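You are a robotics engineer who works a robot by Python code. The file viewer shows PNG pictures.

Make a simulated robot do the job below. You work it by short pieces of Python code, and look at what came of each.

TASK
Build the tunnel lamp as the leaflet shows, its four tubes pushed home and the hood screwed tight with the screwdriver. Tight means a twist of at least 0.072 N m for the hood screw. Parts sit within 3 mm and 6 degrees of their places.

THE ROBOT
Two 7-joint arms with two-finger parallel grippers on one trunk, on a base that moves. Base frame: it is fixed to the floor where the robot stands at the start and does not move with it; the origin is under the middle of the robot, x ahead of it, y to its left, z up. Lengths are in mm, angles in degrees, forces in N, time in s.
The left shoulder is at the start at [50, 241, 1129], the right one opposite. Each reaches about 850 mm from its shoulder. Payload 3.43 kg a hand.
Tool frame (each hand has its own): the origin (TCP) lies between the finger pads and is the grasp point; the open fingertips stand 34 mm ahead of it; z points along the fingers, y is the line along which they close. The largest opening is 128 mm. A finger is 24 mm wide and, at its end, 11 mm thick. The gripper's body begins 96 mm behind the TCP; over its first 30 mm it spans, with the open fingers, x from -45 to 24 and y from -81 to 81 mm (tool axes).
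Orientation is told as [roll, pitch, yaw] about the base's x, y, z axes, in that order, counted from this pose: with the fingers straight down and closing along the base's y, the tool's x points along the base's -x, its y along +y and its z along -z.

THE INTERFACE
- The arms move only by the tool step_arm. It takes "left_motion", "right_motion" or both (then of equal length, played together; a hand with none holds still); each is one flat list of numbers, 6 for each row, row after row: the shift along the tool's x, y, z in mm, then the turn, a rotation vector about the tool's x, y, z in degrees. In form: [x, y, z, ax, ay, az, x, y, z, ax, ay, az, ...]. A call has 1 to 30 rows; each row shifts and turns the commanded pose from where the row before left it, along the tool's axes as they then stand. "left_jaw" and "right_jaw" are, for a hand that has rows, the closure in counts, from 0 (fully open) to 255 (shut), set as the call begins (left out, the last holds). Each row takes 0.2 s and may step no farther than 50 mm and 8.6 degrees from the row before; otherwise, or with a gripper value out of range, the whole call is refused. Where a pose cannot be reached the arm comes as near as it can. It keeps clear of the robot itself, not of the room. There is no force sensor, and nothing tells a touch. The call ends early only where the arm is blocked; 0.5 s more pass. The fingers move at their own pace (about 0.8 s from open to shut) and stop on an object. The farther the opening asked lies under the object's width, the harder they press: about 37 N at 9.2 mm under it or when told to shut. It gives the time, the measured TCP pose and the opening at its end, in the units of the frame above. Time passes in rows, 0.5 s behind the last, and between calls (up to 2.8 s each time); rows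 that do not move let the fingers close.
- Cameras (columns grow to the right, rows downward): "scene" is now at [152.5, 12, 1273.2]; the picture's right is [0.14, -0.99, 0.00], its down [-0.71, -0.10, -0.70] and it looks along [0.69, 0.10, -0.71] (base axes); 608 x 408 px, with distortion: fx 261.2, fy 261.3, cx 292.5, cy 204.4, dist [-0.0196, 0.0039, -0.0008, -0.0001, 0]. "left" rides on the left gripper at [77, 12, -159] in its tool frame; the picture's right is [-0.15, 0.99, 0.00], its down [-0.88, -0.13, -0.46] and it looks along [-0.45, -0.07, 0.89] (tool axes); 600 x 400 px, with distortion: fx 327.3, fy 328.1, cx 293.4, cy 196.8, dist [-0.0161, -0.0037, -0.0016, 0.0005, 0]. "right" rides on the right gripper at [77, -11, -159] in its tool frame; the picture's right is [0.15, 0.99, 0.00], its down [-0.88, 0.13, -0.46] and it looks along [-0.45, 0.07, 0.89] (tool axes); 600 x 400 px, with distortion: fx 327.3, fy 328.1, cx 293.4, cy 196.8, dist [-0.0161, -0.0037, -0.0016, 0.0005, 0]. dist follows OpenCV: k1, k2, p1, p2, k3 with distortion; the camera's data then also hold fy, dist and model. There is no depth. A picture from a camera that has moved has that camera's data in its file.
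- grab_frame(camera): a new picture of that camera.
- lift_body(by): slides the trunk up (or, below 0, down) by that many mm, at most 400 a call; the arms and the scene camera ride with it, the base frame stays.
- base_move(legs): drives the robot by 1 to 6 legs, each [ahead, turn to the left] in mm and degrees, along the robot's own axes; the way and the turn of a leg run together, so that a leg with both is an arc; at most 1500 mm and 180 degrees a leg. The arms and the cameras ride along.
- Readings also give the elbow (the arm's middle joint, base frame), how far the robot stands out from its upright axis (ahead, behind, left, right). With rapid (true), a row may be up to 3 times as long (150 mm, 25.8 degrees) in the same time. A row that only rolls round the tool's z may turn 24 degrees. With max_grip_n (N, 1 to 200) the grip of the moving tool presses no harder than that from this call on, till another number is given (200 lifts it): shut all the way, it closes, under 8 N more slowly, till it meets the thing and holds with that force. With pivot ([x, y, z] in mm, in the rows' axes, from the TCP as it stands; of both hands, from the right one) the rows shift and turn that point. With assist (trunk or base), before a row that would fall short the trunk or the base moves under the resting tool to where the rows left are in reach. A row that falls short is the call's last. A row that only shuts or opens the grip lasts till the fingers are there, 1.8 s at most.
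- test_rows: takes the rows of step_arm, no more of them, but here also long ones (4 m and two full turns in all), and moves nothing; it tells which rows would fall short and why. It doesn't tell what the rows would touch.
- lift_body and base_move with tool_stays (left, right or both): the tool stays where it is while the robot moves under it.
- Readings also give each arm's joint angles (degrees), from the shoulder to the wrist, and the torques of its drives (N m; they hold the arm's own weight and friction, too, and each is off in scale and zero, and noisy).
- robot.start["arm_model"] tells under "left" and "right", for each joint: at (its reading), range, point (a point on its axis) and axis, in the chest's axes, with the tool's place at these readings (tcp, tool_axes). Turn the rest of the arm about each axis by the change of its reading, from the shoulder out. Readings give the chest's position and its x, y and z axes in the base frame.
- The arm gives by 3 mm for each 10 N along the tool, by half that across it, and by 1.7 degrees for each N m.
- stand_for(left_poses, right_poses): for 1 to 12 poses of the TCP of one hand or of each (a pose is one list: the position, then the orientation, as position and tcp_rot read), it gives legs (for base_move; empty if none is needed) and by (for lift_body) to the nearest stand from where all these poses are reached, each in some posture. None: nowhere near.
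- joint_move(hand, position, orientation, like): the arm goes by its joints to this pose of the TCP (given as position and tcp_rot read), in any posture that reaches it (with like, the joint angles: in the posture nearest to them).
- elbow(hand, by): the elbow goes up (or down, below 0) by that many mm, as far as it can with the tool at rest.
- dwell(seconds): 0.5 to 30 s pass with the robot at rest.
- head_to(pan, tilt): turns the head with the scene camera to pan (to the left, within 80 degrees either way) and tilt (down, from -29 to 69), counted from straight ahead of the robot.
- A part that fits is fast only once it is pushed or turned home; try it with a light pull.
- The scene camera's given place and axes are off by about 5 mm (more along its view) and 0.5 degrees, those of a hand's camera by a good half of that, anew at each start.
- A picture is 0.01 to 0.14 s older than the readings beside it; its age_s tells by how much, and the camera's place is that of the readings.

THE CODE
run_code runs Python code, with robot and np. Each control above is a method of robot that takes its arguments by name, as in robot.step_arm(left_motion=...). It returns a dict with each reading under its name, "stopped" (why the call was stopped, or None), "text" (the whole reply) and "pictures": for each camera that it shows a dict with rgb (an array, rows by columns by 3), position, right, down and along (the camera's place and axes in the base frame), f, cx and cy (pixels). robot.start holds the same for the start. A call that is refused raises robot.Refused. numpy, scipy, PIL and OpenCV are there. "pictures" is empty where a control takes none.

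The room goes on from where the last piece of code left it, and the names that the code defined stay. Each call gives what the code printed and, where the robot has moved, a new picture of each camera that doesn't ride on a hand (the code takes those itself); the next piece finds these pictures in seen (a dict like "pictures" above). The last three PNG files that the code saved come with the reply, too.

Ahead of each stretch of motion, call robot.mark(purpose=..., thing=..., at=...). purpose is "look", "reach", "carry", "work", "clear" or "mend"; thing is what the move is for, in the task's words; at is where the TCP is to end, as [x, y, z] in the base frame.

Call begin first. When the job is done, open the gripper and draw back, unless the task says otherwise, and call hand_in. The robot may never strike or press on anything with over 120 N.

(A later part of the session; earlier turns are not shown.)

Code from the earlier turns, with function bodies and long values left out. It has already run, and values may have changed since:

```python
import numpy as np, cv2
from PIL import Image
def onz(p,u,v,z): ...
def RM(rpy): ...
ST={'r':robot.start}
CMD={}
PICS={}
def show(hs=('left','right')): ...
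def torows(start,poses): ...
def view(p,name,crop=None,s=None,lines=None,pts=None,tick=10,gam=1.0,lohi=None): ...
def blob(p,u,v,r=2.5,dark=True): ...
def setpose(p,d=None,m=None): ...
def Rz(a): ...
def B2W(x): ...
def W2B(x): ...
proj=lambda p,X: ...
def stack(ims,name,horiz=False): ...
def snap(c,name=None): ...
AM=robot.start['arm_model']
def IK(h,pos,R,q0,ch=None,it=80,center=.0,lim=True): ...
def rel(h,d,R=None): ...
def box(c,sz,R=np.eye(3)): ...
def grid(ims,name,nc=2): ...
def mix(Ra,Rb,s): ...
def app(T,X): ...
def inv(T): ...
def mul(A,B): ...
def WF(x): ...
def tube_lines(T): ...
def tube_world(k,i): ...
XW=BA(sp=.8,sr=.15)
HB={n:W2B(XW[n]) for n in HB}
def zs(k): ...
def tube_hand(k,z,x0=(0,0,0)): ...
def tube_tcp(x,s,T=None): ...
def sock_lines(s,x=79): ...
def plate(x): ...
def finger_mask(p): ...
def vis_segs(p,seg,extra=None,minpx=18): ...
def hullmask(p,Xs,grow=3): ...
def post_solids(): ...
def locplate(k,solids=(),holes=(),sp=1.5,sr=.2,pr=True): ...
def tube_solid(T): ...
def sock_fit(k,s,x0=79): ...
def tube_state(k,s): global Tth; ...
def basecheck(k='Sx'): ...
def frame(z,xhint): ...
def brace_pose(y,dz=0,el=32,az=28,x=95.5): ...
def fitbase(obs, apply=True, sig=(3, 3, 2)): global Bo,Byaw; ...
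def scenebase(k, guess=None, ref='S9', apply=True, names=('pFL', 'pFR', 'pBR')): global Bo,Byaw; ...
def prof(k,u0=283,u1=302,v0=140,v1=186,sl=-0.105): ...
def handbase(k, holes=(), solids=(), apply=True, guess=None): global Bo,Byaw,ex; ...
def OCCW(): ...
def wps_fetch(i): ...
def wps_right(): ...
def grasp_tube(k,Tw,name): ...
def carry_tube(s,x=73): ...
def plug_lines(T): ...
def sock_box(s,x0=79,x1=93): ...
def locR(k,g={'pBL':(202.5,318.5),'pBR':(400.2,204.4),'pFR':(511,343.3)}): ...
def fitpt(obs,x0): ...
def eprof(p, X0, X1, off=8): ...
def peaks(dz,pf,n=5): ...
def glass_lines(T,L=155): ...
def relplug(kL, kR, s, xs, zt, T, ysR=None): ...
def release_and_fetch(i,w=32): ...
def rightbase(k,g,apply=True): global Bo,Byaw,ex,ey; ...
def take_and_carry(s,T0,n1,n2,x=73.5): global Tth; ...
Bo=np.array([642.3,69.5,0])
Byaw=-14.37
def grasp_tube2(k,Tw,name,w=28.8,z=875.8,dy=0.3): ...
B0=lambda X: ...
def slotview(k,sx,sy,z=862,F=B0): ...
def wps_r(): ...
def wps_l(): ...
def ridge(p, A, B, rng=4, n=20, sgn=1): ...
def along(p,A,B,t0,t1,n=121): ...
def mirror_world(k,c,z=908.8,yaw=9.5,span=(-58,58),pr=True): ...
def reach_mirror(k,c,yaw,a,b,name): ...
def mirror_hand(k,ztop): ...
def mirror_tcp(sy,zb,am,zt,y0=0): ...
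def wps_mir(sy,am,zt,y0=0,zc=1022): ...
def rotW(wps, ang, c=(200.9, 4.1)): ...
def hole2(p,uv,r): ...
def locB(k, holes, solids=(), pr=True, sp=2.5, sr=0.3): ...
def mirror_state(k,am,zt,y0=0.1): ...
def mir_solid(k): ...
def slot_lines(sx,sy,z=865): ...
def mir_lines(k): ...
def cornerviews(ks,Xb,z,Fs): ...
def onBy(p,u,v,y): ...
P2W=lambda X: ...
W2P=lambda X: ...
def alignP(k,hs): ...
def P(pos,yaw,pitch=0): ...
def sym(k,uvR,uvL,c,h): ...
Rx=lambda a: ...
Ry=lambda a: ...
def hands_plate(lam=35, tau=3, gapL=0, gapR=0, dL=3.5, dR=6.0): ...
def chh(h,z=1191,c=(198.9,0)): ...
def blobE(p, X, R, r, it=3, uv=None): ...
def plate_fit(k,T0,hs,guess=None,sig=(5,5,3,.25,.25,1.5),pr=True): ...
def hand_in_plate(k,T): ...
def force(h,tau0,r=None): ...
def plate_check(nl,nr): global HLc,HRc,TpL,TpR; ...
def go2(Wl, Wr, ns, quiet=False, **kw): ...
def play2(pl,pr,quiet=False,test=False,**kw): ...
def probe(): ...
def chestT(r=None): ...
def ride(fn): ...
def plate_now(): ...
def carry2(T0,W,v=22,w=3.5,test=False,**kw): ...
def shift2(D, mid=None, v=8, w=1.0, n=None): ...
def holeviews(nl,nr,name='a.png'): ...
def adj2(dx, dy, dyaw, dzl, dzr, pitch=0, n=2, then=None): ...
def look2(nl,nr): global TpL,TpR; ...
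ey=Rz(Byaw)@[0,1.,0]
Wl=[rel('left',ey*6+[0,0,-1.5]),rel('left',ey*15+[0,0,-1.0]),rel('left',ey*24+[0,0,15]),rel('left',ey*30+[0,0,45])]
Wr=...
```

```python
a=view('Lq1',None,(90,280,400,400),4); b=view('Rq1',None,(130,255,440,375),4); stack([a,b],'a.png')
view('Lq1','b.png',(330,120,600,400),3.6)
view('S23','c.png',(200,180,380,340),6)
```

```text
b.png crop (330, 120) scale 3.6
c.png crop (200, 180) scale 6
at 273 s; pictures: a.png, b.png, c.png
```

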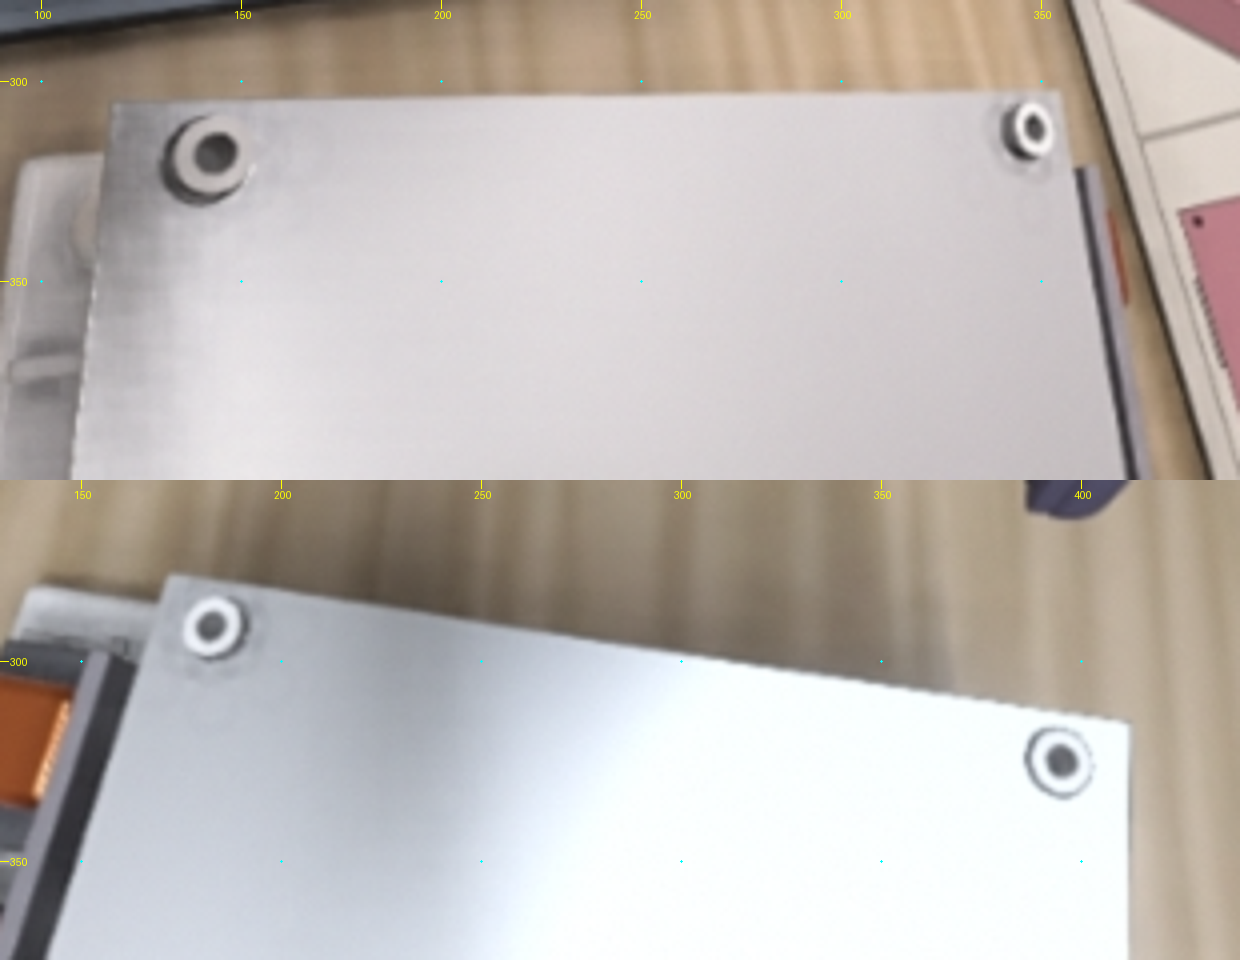

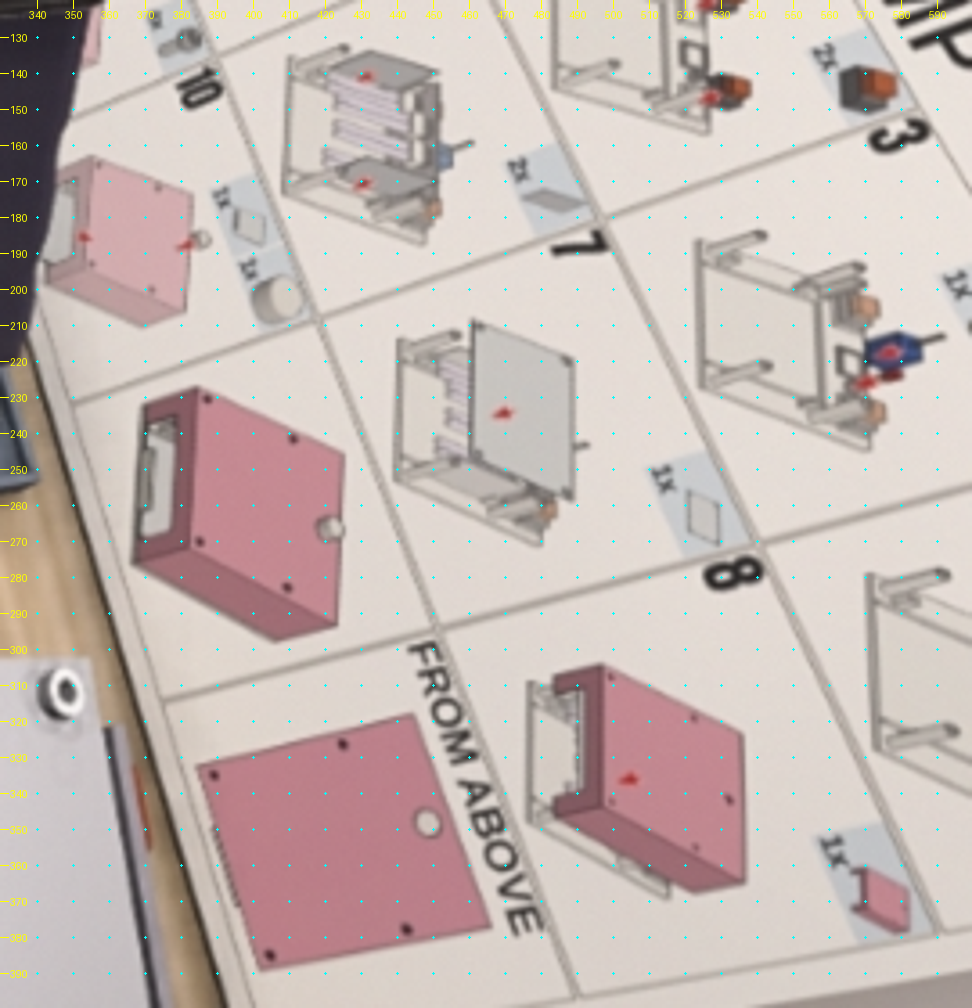

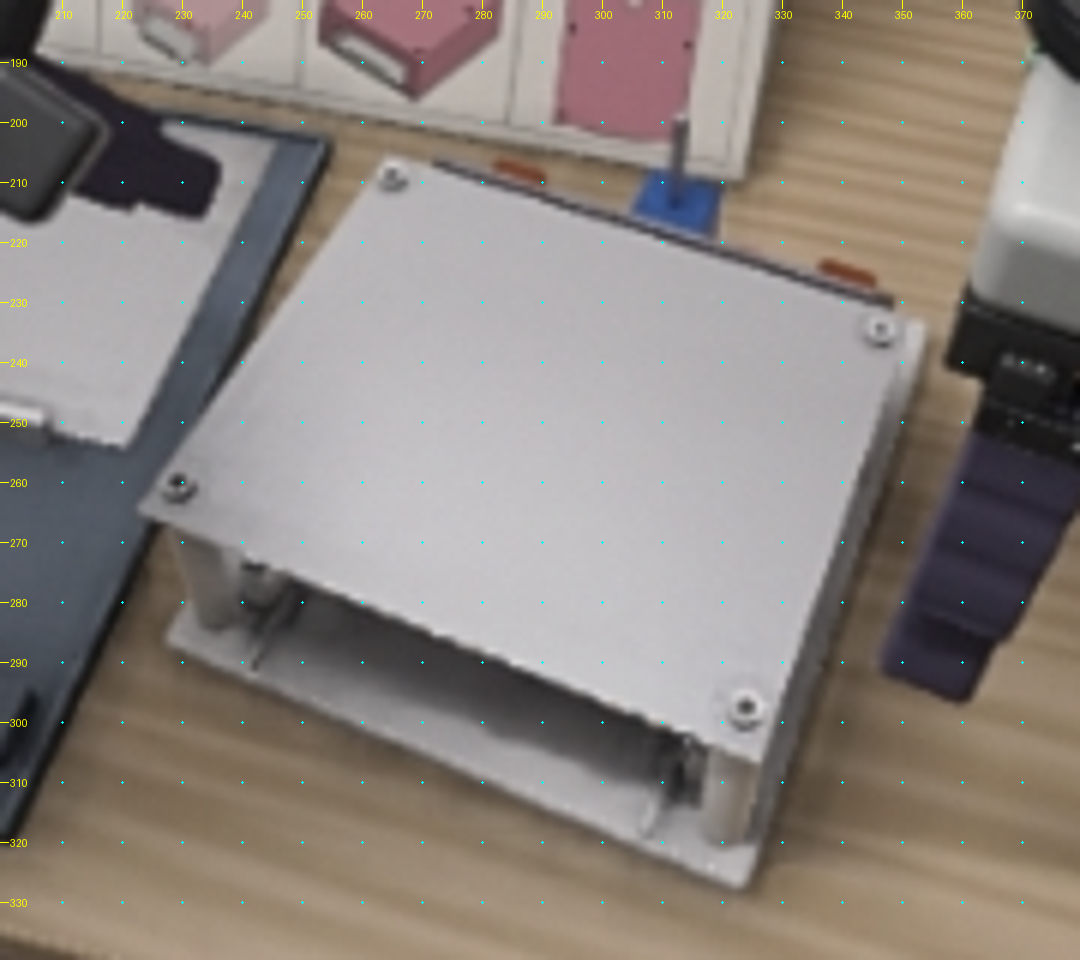

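```python
print(HB)
for k,names in (('Lq1',None),('Rq1',None),('S23',None)):
    p=PICS[k]; setpose(p)
    for n,X in HB.items():
        X=B2W(X); uv=proj(p,X)[0]
        if 5<uv[0]<595 and 5<uv[1]<395:
            r=2.75*p['f']/np.linalg.norm(X-p['position']); b=blob(p,*uv,r=r*1.7+.5); b=blob(p,*b,r=r*1.2+.5)
            print(k,n,np.round(uv,1),np.round(b,1),np.round(W2B(onz(p,*b,924.1)),1))
view('R2b','a.png'); view('S21','b.png',(400,160,608,360),5); view('Rp11','c.png')
```

```text
{'pFL': array([-71.91,  91.91, 924.27]), 'pFR': array([-71.94, -91.93, 923.72]), 'pBL': array([ 71.92,  92.  , 924.18]), 'pBR': array([ 71.93, -91.99, 924.12])}
Lq1 pFL [145.7 312. ] [143.7 317.5] [-72.6  89.2 924.1]
Lq1 pBL [348.7 308.6] [343.  315.5] [ 65.1  87.1 924.1]
Rq1 pFR [394.2 329.8] [394.9 324.8] [-72.2 -95.  924.1]
Rq1 pBR [182.5 294.2] [182.3 291.3] [ 72.7 -93.9 924.1]
S23 pFL [228.3 258.9] [229.6 261.1] [-74.8  87.  924.1]
S23 pFR [322.5 297.1] [323.9 297.9] [-72.4 -94.6 924.1]
S23 pBL [264.5 207.8] [265.3 210. ] [ 66.6  87.1 924.1]
S23 pBR [345.8 234.2] [346.5 237. ] [ 65.6 -95.2 924.1]
a.png crop (0, 0) scale 2.333
b.png crop (400, 160) scale 5
c.png crop (0, 0) scale 2.333
at 273 s; pictures: a.png, b.png, c.png
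```

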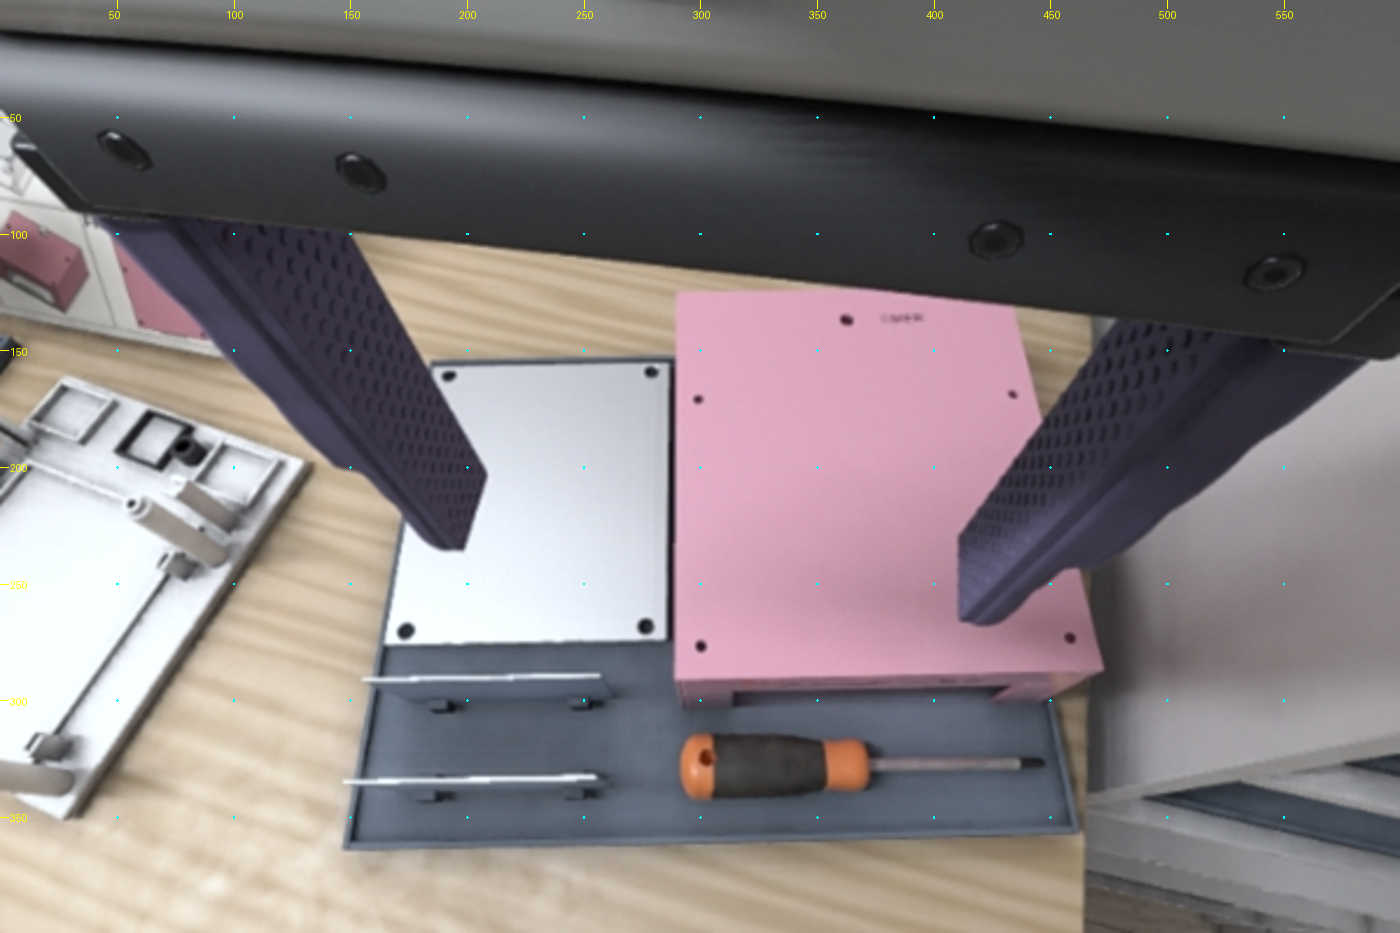

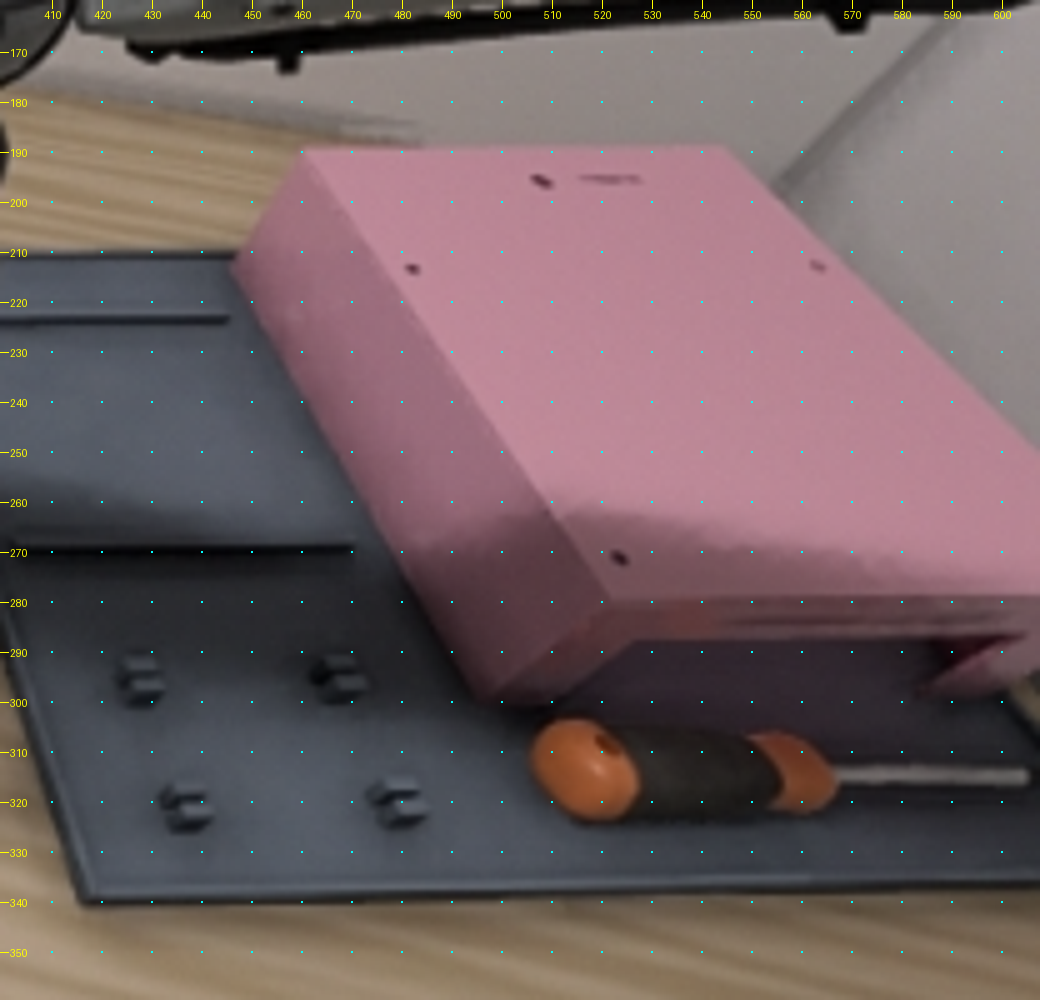

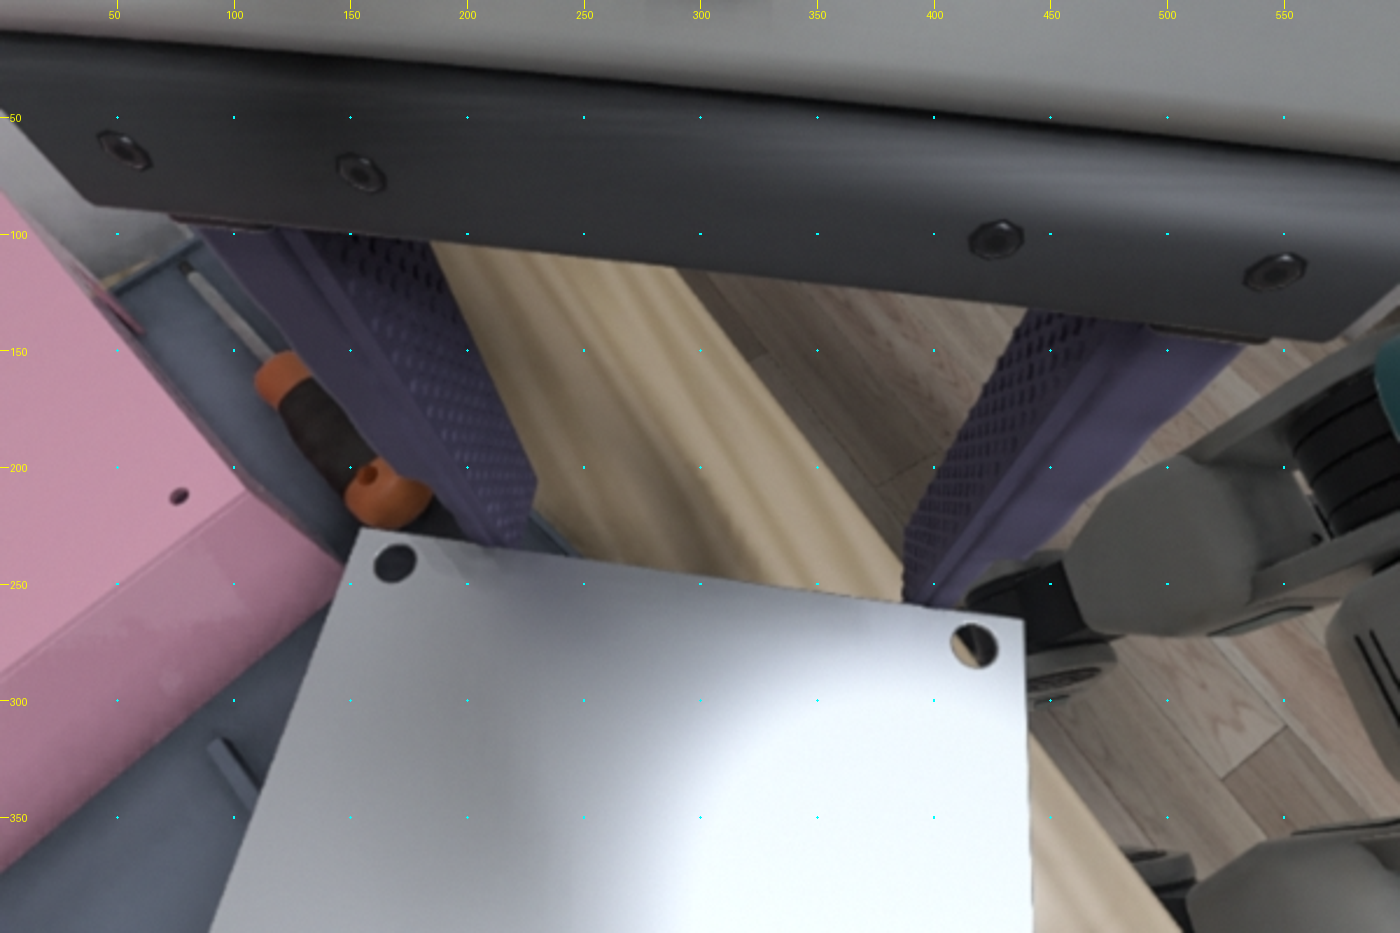

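```python
print(ST['r']['text'])
TH0=(np.array([742.1,-438.3,839.2]),Rz(9.5)); TH1=(np.array([Bo[0]-.5,Bo[1]-2,843.]),Rz(Byaw))
def tipc(side,w,R):
    # contact point (tool frame) of a rounded fingertip's +x edge with a wall whose inward normal is n (tool frame)
    return np.array([12.,0,29.])
def hgrasp(aL,bL,aR,bR,xc=36,zc=45,gapL=0,gapR=0,camL='in'):
    RR=Ry(-aR)@RM([0,0,-90])@Ry(bR); RL=Ry(-aL)@RM([0,0,90])@Ry(bL)
    out={}
    for h,R,s,g in (('left',RL,1,gapL),('right',RR,-1,gapR)):
        n=R.T@[0,-s,0]; c=np.array([8.,0,30.])+4*n
        out[h]=(np.array([xc,s*(104.6+g),zc])-R@c,R)
    return out
def wristinfo(h,T,stand):
    c=np.array([stand[0],stand[1],0]); w=(T[0]-236*T[1][:,2]-c)@Rz(stand[2]); s=np.array([50,241 if h=='left' else -241,stand[3]])
    return w,np.linalg.norm(w-s)
for c in [(178,-150),(176,-200),(172,-250)]:
  for (aL,bL,aR,bR) in [(15,30,30,10),(20,30,30,25),(25,30,35,25)]:
    G=hgrasp(aL,bL,aR,bR); print(c,(aL,bL,aR,bR))
    for nm,T,hs in (('pick',TH0,(-25,-15,-8)),('place',TH1,(10,20,30))):
        for hd in hs:
            print('   ',nm,hd,[(np.round(wristinfo(h,mul(T,G[h]),(c[0],c[1],hd,1190))[0][:2]).tolist(),round(wristinfo(h,mul(T,G[h]),(c[0],c[1],hd,1190))[1])) for h in ('left','right')])
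```

```text
clock: 273.4
left_position: [664.7, 200.7, 989.7]
left_tcp_rot: [-35.0, 2.3, 76.5]
left_grip_width: 0.0
left_joint angles: [73.8, 60.7, -73.6, 130.5, -121.8, 74.4, -33.7]
left_joint torques: [8.79, 1.75, 6.24, 0.73, -0.34, -0.38, 0.05]
left_elbow: [399.7, 509.0, 1149.3]
right_position: [603.9, -62.6, 992.4]
right_tcp_rot: [0.0, 2.1, -103.5]
right_grip_width: 99.2
right_joint angles: [114.9, 25.5, -111.5, 109.0, -71.6, 71.6, 1.6]
right_joint torques: [13.68, 0.98, 5.82, -0.92, -0.06, -0.01, -0.1]
right_elbow: [521.0, -349.3, 1305.2]
left joints allow a turn about the tool's z of: [140.0, -240.0]
right joints allow a turn about the tool's z of: [200.0, -170.0]
trunk travel left (down, up): [-362.0, 39.0]
robot x, y, heading: [202.2, 1.1, 1.1]
stands out: [500.0, 280.0, 565.0, 422.0]
chest position: [199.7, -0.4, 1190.4]
chest axes: [[0.9997, 0.023, 0.0], [-0.023, 0.9997, 0.0001], [0.0, -0.0001, 1.0]]
head pan, tilt: [8.3, 45.5]
(178, -150) (15, 30, 30, 10)
    pick -25 [([474.0, 169.0], 439), ([648.0, -210.0], 604)]
    pick -15 [([496.0, 84.0], 481), ([601.0, -320.0], 562)]
    pick -8 [([502.0, 23.0], 510), ([558.0, -390.0], 535)]
    place 10 [([576.0, 369.0], 548), ([342.0, 24.0], 402)]
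    place 20 [([632.0, 264.0], 588), ([341.0, -35.0], 364)]
    place 30 [([668.0, 150.0], 630), ([329.0, -94.0], 325)]
(178, -150) (20, 30, 30, 25)
    pick -25 [([458.0, 158.0], 427), ([694.0, -258.0], 652)]
    pick -15 [([479.0, 76.0], 469), ([639.0, -375.0], 612)]
    pick -8 [([484.0, 18.0], 497), ([588.0, -450.0], 586)]
    place 10 [([559.0, 377.0], 535), ([325.0, -40.0], 354)]
    place 20 [([616.0, 274.0], 574), ([313.0, -96.0], 315)]
    place 30 [([655.0, 163.0], 616), ([292.0, -149.0], 276)]
(178, -150) (25, 30, 35, 25)
    pick -25 [([443.0, 148.0], 416), ([680.0, -268.0], 640)]
    pick -15 [([462.0, 69.0], 458), ([623.0, -382.0], 600)]
    pick -8 [([467.0, 12.0], 486), ([572.0, -455.0], 575)]
    place 10 [([543.0, 385.0], 522), ([309.0, -33.0], 349)]
    place 20 [([601.0, 285.0], 561), ([299.0, -86.0], 312)]
    place 30 [([642.0, 176.0], 603), ([279.0, -137.0], 274)]
(176, -200) (15, 30, 30, 10)
    pick -25 [([454.0, 215.0], 414), ([628.0, -164.0], 589)]
    pick -15 [([485.0, 133.0], 456), ([590.0, -271.0], 547)]
    pick -8 [([497.0, 73.0], 486), ([553.0, -341.0], 519)]
    place 10 [([587.0, 418.0], 572), ([352.0, 73.0], 443)]
    place 20 [([651.0, 310.0], 611), ([360.0, 11.0], 406)]
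    place 30 [([695.0, 192.0], 652), ([356.0, -52.0], 368)]
(176, -200) (20, 30, 30, 25)
    pick -25 [([439.0, 205.0], 402), ([675.0, -212.0], 633)]
    pick -15 [([468.0, 125.0], 443), ([628.0, -326.0], 592)]
    pick -8 [([480.0, 67.0], 473), ([583.0, -400.0], 565)]
    place 10 [([570.0, 426.0], 559), ([336.0, 9.0], 391)]
    place 20 [([635.0, 321.0], 597), ([332.0, -50.0], 354)]
    place 30 [([681.0, 205.0], 639), ([318.0, -106.0], 315)]
(176, -200) (25, 30, 35, 25)
    pick -25 [([424.0, 194.0], 390), ([660.0, -222.0], 621)]
    pick -15 [([451.0, 118.0], 432), ([612.0, -333.0], 580)]
    pick -8 [([462.0, 62.0], 460), ([567.0, -405.0], 553)]
    place 10 [([553.0, 434.0], 548), ([320.0, 16.0], 388)]
    place 20 [([620.0, 331.0], 585), ([318.0, -40.0], 352)]
    place 30 [([668.0, 218.0], 626), ([306.0, -94.0], 314)]
(172, -250) (15, 30, 30, 10)
    pick -25 [([437.0, 262.0], 397), ([611.0, -117.0], 580)]
    pick -15 [([476.0, 182.0], 439), ([581.0, -221.0], 537)]
    pick -8 [([494.0, 123.0], 468), ([550.0, -291.0], 509)]
    place 10 [([600.0, 467.0], 600), ([365.0, 122.0], 486)]
    place 20 [([672.0, 356.0], 638), ([380.0, 57.0], 451)]
    place 30 [([723.0, 234.0], 678), ([384.0, -10.0], 413)]
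(172, -250) (20, 30, 30, 25)
    pick -25 [([421.0, 252.0], 383), ([657.0, -165.0], 620)]
    pick -15 [([459.0, 175.0], 424), ([619.0, -276.0], 578)]
    pick -8 [([477.0, 117.0], 454), ([580.0, -350.0], 551)]
    place 10 [([583.0, 475.0], 588), ([348.0, 57.0], 433)]
    place 20 [([656.0, 366.0], 625), ([353.0, -4.0], 396)]
    place 30 [([710.0, 247.0], 666), ([347.0, -65.0], 358)]
(172, -250) (25, 30, 35, 25)
    pick -25 [([406.0, 241.0], 370), ([643.0, -175.0], 607)]
    pick -15 [([442.0, 167.0], 411), ([603.0, -284.0], 565)]
    pick -8 [([459.0, 112.0], 441), ([564.0, -355.0], 538)]
    place 10 [([566.0, 482.0], 578), ([332.0, 65.0], 430)]
    place 20 [([641.0, 376.0], 614), ([338.0, 6.0], 395)]
    place 30 [([697.0, 259.0], 654), ([334.0, -53.0], 357)]
at 273 s; pictures: none, as the robot has not moved
```

```python
def standT(s): return (np.array([s[0],s[1],0.]),Rz(s[2]))
def nowstand(): return ST['r']['robot x, y, heading']
def asif(T,s): return mul(standT(nowstand()),mul(inv(standT(s)),T))
def upT(T,dz): return (T[0]+[0,0,dz],T[1])
def interpT(A,B,n): return [(A[0]+(B[0]-A[0])*(i+1)/n,mix(A[1],B[1],(i+1)/n)) for i in range(n)]
def trial(sp,sq,G,G0):
    P={h:[] for h in G}
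    for h in G:
        a=asif(mul(upT(TH0,90),G0[h]),sp); P[h]+=interpT(CMD[h],a,6); P[h]+=interpT(a,asif(mul(TH0,G0[h]),sp),2)
    Ts=[asif(TH0,sp),asif(upT(TH0,112),sp)]+interpT(asif(upT(TH0,112),sp),asif(upT(TH1,108),sq),10)+interpT(asif(upT(TH1,108),sq),asif(TH1,sq),3)
    for h in G: P[h]+=[mul(T,G[h]) for T in Ts]+[asif(mul(TH1,G0[h]),sq)]
    r=robot.test_rows(left_motion=torows(CMD['left'],P['left']),right_motion=torows(CMD['right'],P['right'])); print(sp,sq,r['text'][:600])
    for h in G:
        q=ST['r'][h+'_joint angles']; out=[]
        for i,T in enumerate(P[h]):
            q,e,m=IK(h,T[0],T[1],q)
            if i in (7,9,14,19,22): out.append((np.round(q).astype(int).tolist(),round(e,1)))
        print('   ',h,out)
prm=(20,30,30,25)
G=hgrasp(*prm,gapL=-9,gapR=-9); G0=hgrasp(*prm,gapL=12,gapR=12)
for sp,sq in (((180,-150,0),(180,-150,0)),((180,-120,-3),(180,-120,-3)),((178,-170,3),(178,-170,3)),((176,-200,-10),(176,-200,15)),((180,-150,-8),(180,-150,12))):
    trial(sp,sq,G,G0)
```

```text
(180, -150, 0) (180, -150, 0) every row is in reach
    left [([69, 1, -76, 70, -125, 60, -18], np.float64(0.0)), ([79, -4, -70, 68, -118, 70, -18], np.float64(0.0)), ([71, 38, -60, 97, -98, 74, -46], np.float64(0.0)), ([65, 62, -50, 82, -74, 86, -93], np.float64(0.0)), ([53, 61, -53, 79, -75, 75, -102], np.float64(0.0))]
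    right [([84, 57, -102, 52, -43, 58, -128], np.float64(0.0)), ([100, 61, -104, 62, -51, 65, -114], np.float64(0.0)), ([114, 53, -118, 113, -93, 41, -32], np.float64(0.0)), ([112, 7, -108, 109, -114, 60, 32], np.float64(0.0)), ([100, 3, -118, 106, -132, 57, 42], np.float64(0.0))]
(180, -120, -3) (180, -120, -3) every row is in reach
    left [([69, 0, -76, 68, -127, 61, -15], np.float64(0.0)), ([80, -5, -70, 66, -120, 70, -16], np.float64(0.0)), ([70, 38, -60, 99, -100, 74, -41], np.float64(0.0)), ([62, 67, -49, 89, -73, 83, -88], np.float64(0.0)), ([51, 65, -53, 86, -75, 70, -97], np.float64(0.0))]
    right [([82, 48, -98, 37, -43, 66, -134], np.float64(0.0)), ([97, 54, -101, 50, -49, 70, -120], np.float64(0.0)), ([113, 53, -116, 109, -88, 41, -41], np.float64(0.0)), ([113, 9, -109, 111, -114, 58, 30], np.float64(0.0)), ([101, 5, -118, 108, -133, 55, 40], np.float64(0.0))]
(178, -170, 3) (178, -170, 3) every row is in reach
    left [([69, 0, -76, 69, -123, 60, -22], np.float64(0.0)), ([80, -4, -70, 67, -117, 70, -21], np.float64(0.0)), ([71, 36, -60, 93, -96, 74, -50], np.float64(0.0)), ([68, 57, -51, 75, -75, 89, -97], np.float64(0.0)), ([57, 56, -53, 72, -77, 78, -106], np.float64(0.0))]
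    right [([87, 63, -106, 60, -44, 54, -124], np.float64(0.0)), ([103, 66, -107, 69, -52, 62, -110], np.float64(0.0)), ([115, 55, -119, 115, -97, 42, -26], np.float64(0.0)), ([112, 6, -108, 108, -114, 62, 34], np.float64(0.0)), ([100, 2, -118, 105, -131, 58, 43], np.float64(0.0))]
(176, -200, -10) (176, -200, 15) every row is in reach
    left [([66, 24, -74, 90, -126, 62, -11], np.float64(0.0)), ([77, 20, -69, 89, -118, 73, -11], np.float64(0.0)), ([74, 36, -61, 80, -91, 74, -62], np.float64(0.0)), ([79, 35, -58, 51, -79, 94, -109], np.float64(0.0)), ([69, 33, -60, 47, -80, 85, -117], np.float64(0.0))]
    right [([81, 37, -94, 44, -53, 60, -122], np.float64(0.0)), ([94, 40, -95, 55, -55, 65, -109], np.float64(0.0)), ([111, 43, -115, 103, -94, 41, -28], np.float64(0.0)), ([114, 13, -111, 113, -115, 66, 42], np.float64(0.0)), ([102, 9, -120, 110, -131, 63, 52], np.float64(0.0))]
(180, -150, -8) (180, -150, 12) every row is in reach
    left [([67, 13, -75, 81, -128, 63, -11], np.float64(0.0)), ([78, 8, -70, 79, -120, 73, -11], np.float64(0.0)), ([74, 32, -61, 84, -96, 74, -54], np.float64(0.0)), ([74, 40, -56, 67, -79, 90, -98], np.float64(0.0)), ([64, 39, -58, 64, -81, 81, -106], np.float64(0.0))]
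    right [([81, 39, -94, 36, -48, 65, -130], np.float64(0.0)), ([94, 45, -97, 49, -52, 69, -116], np.float64(0.0)), ([111, 52, -115, 106, -91, 42, -36], np.float64(0.0)), ([114, 19, -110, 120, -117, 66, 40], np.float64(0.0)), ([101, 15, -120, 117, -136, 64, 50], np.float64(0.0))]
at 273 s; pictures: scene
```

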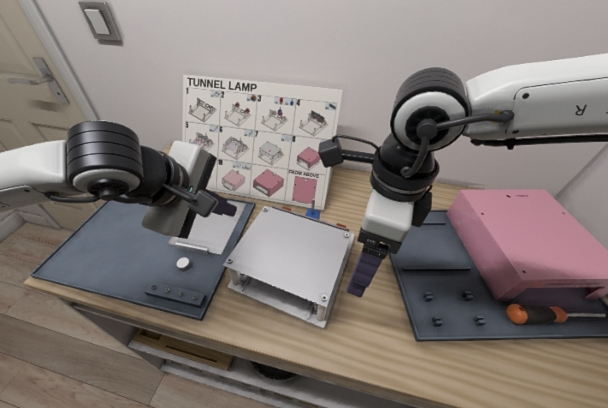

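```python
ks=['S0','S1','S2','Sx','S15','S16']
for k in ks: print(k,np.round(PICS[k]['position']),np.round(PICS[k]['along'],2))
grid([Image.fromarray(PICS[k]['rgb']) for k in ks],'a.png',2)
ks=['L0','R0','L1','R1','Rq1','Rp13']
for k in ks: print(k,np.round(PICS[k]['position']),np.round(PICS[k]['along'],2))
grid([Image.fromarray(PICS[k]['rgb']) for k in ks],'b.png',2)
```

```text
S0 [ 150.   14. 1276.] [ 0.7   0.09 -0.71]
S1 [ 349.   15. 1276.] [ 0.7   0.09 -0.71]
S2 [ 349.   15. 1276.] [ 0.7   0.09 -0.71]
Sx [ 350.   15. 1278.] [ 0.7   0.09 -0.71]
S15 [ 350.   15. 1276.] [ 0.7   0.09 -0.71]
S16 [ 346.   38. 1337.] [ 0.67  0.2  -0.71]
L0 [ 266.  286. 1325.] [ 0.45 -0.06 -0.89]
R0 [ 222.  -73. 1231.] [ 0.45  0.07 -0.89]
L1 [ 466.  286. 1325.] [ 0.45 -0.06 -0.89]
R1 [ 422.  -72. 1231.] [ 0.45  0.07 -0.89]
Rq1 [ 608.    8. 1152.] [-0.03 -0.42 -0.91]
Rp13 [ 615.   35. 1111.] [-0.04 -0.44 -0.9 ]
at 273 s; pictures: a.png, b.png
```

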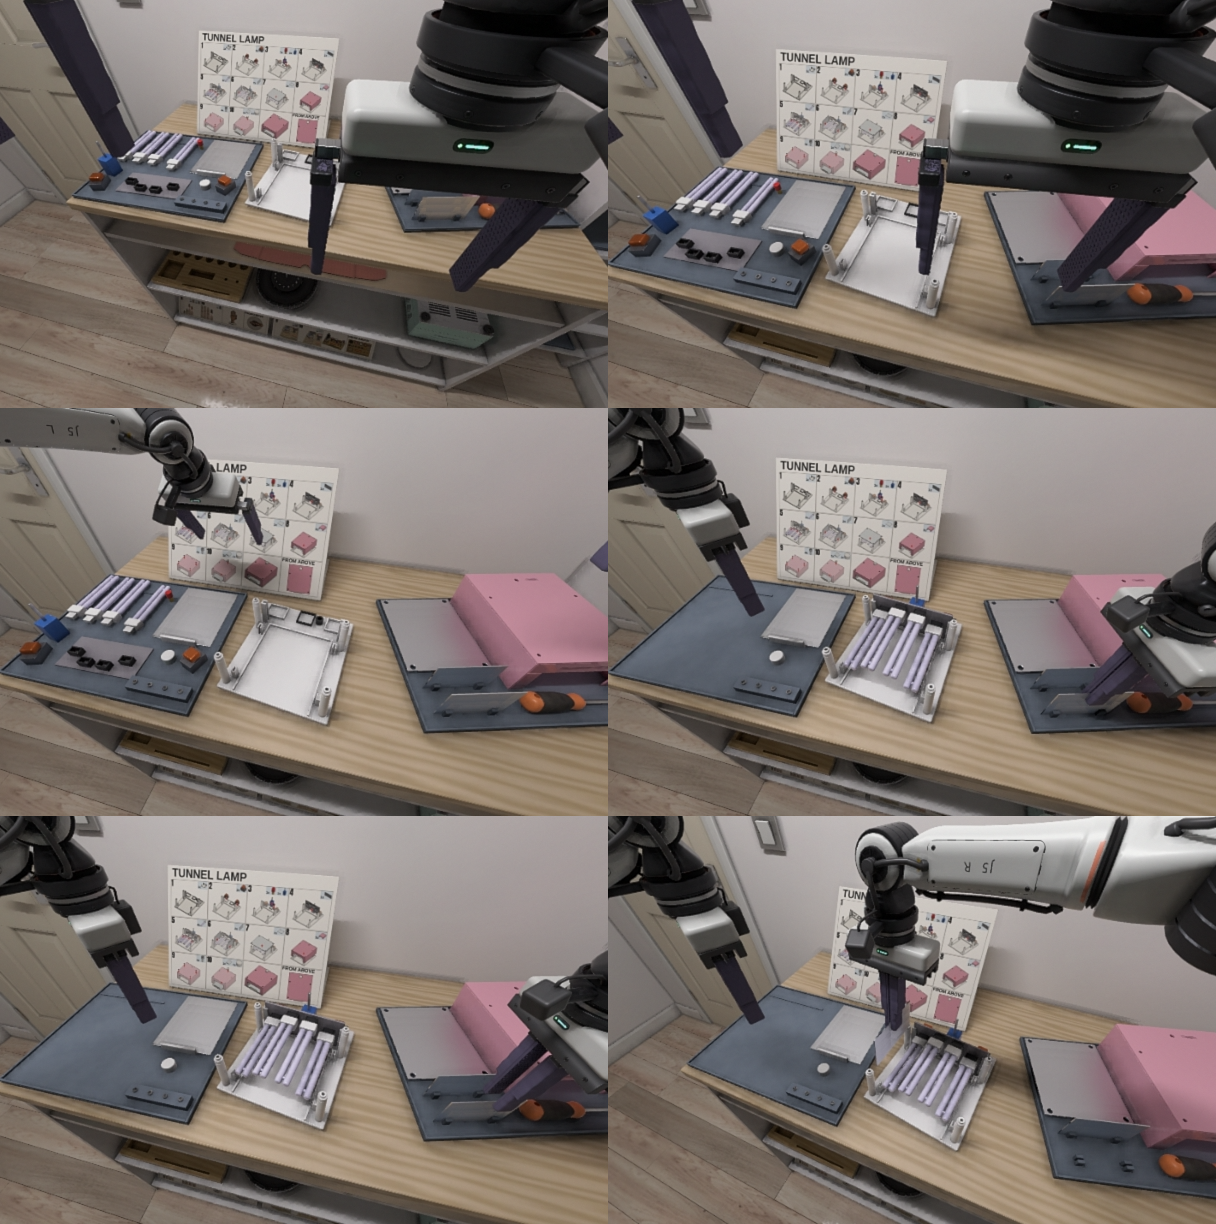

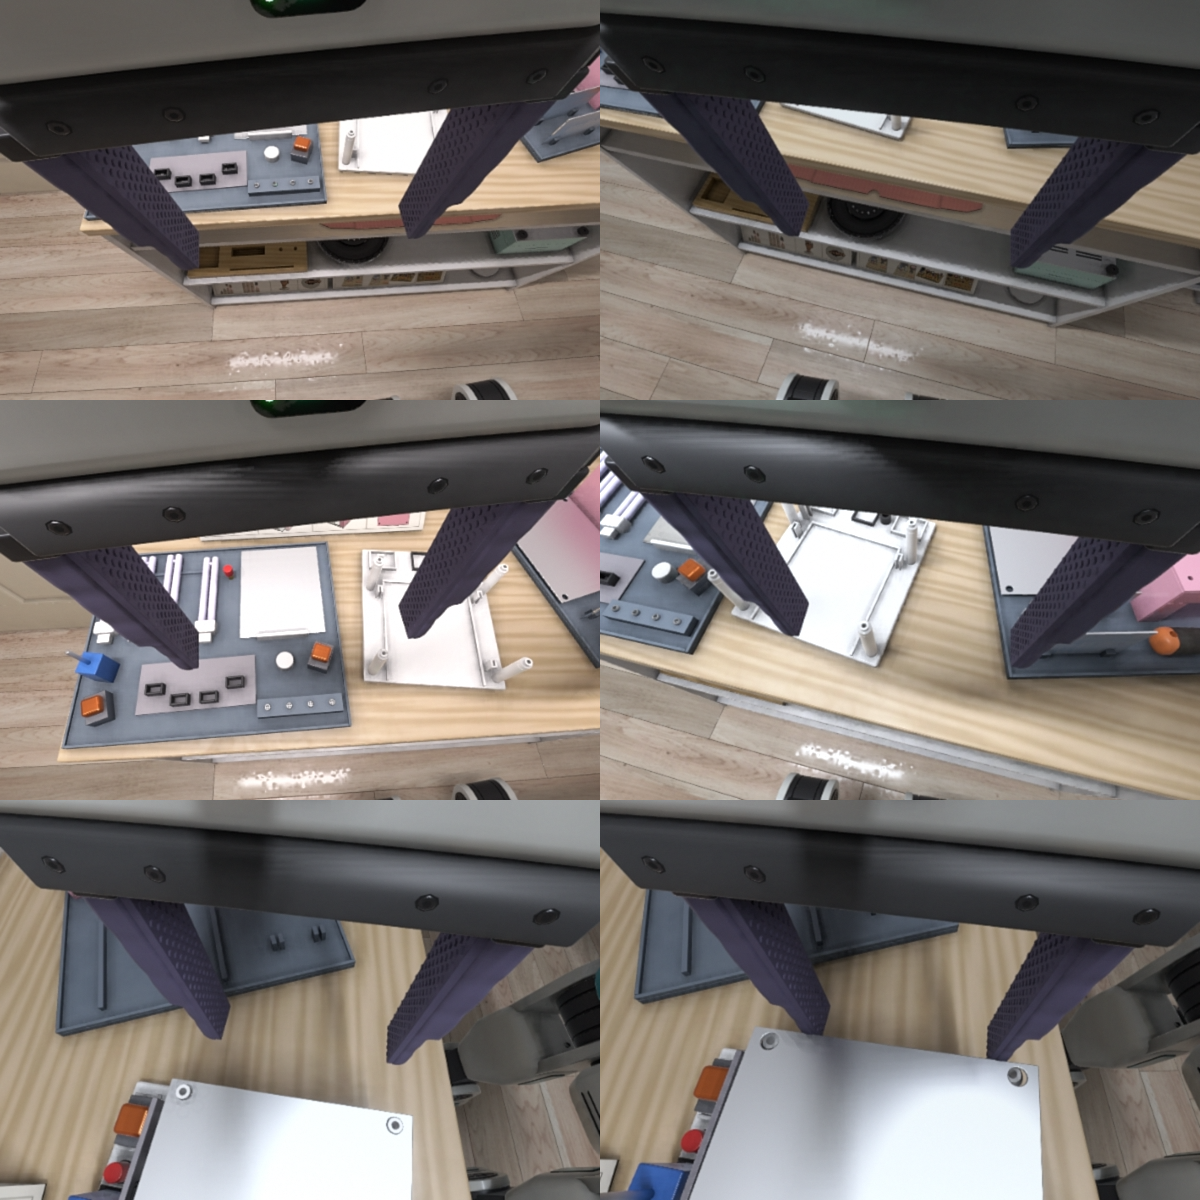

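```python
def drive_pred(s,legs):
    x,y,h=s
    for d,t in legs:
        a=np.radians(t); ch=d*(np.sinc(a/2/np.pi)); x+=ch*np.cos(np.radians(h)+a/2); y+=ch*np.sin(np.radians(h)+a/2); h+=t
    return np.round([x,y,h],1)
legs=[[-146,65],[-146,-66],[205,0]]
print(drive_pred(nowstand(),legs))
robot.mark(purpose='reach',thing='hood',at=mul(TH0,G['right'])[0].tolist())
r=ride(lambda: robot.base_move(legs=legs)); show()
snap('scene','S24'); snap('left','Lq2'); snap('right','Rq2')
stack([Image.fromarray(PICS['Lq2']['rgb']),Image.fromarray(PICS['Rq2']['rgb'])],'b.png',True)
```

```text
[ 176.4 -150.5    0.1]
[167.1, -153.9, 1.1] None chest [169.7, -155.0, 1189.8]
left pos [635.4  45.  989.4] rot [-35.    2.4  76.1] w 0.0 | meas-cmd [ 1.35 -0.37 -1.16] [0.04 0.11 0.15] 
   q [73.6, 60.8, -73.5, 130.6, -122.0, 74.2, -33.7] tau [8.17, 2.14, 6.22, 0.89, -0.32, -0.4, 0.04]
right pos [ 572.3 -216.4  991.8] rot [   0.1    2.1 -103.8] w 99.2 | meas-cmd [ 0.85 -1.12  1.92] [0.09 0.3  0.06] 
   q [114.9, 25.3, -111.4, 108.9, -71.5, 71.9, 1.7] tau [13.36, 0.77, 6.03, -0.75, -0.04, 0.05, -0.04]
t 281.1 stopped None chest [169.7, -155.0, 1189.8]
at 281 s; pictures: scene, b.png
```

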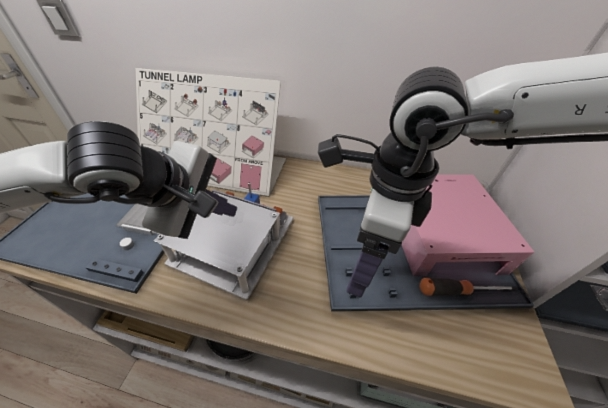

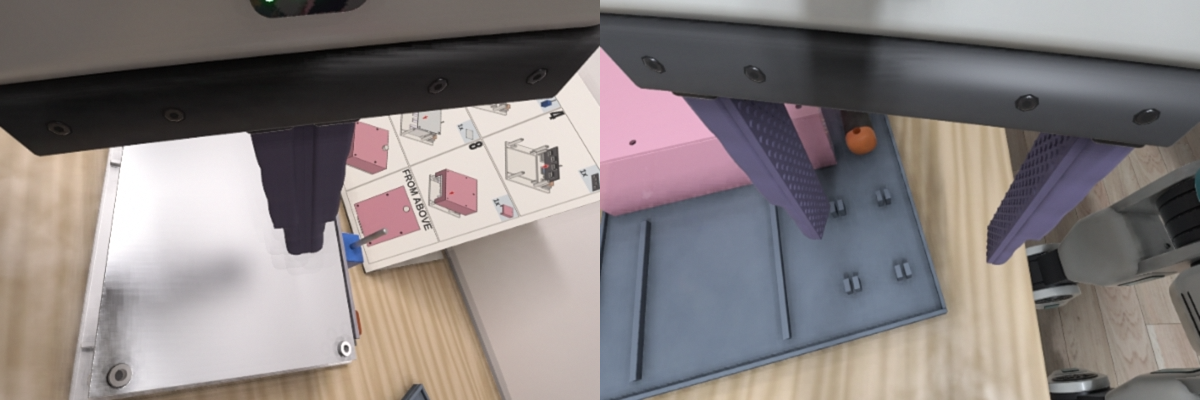

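```python
HH={'FL':np.array([-71.9,92,83.]),'FR':np.array([-71.9,-92,83.]),'BL':np.array([71.9,92,83.]),'BR':np.array([71.9,-92,83.]),'T':np.array([128.5,0,83.])}
def hoodlines(T):
    return [app(T,l) for l in box([32.35,0,41.5],[239.3,209.2,83])]
view('S24','a.png',(390,160,550,310),7,lines=hoodlines(TH0),pts=[app(TH0,x) for x in HH.values()])
view('Lq2','b.png',(40,120,420,400),3.4,pts=[B2W(x) for x in HB.values()]+[B2W([128,0,936])])
view('Rq2','c.png',(0,40,360,260),3.6,lines=hoodlines(TH0),pts=[app(TH0,x) for x in HH.values()])
trial(nowstand(),nowstand(),G,G0)
```

```text
a.png crop (390, 160) scale 7
b.png crop (40, 120) scale 3.4
c.png crop (0, 40) scale 3.6
[167.1, -153.9, 1.1] [167.1, -153.9, 1.1] every row is in reach
    left [([69, 0, -76, 67, -124, 60, -21], np.float64(0.0)), ([80, -5, -70, 65, -118, 70, -21], np.float64(0.0)), ([71, 36, -60, 93, -97, 74, -48], np.float64(0.0)), ([66, 59, -50, 78, -75, 88, -95], np.float64(0.0)), ([55, 58, -53, 76, -76, 76, -103], np.float64(0.0))]
    right [([84, 57, -102, 51, -43, 58, -128], np.float64(0.0)), ([100, 61, -104, 61, -51, 65, -114], np.float64(0.0)), ([114, 53, -118, 112, -93, 41, -32], np.float64(0.0)), ([113, 7, -109, 108, -114, 59, 31], np.float64(0.0)), ([101, 3, -118, 105, -131, 56, 41], np.float64(0.0))]
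at 281 s; pictures: scene, a.png, b.png, c.png
```

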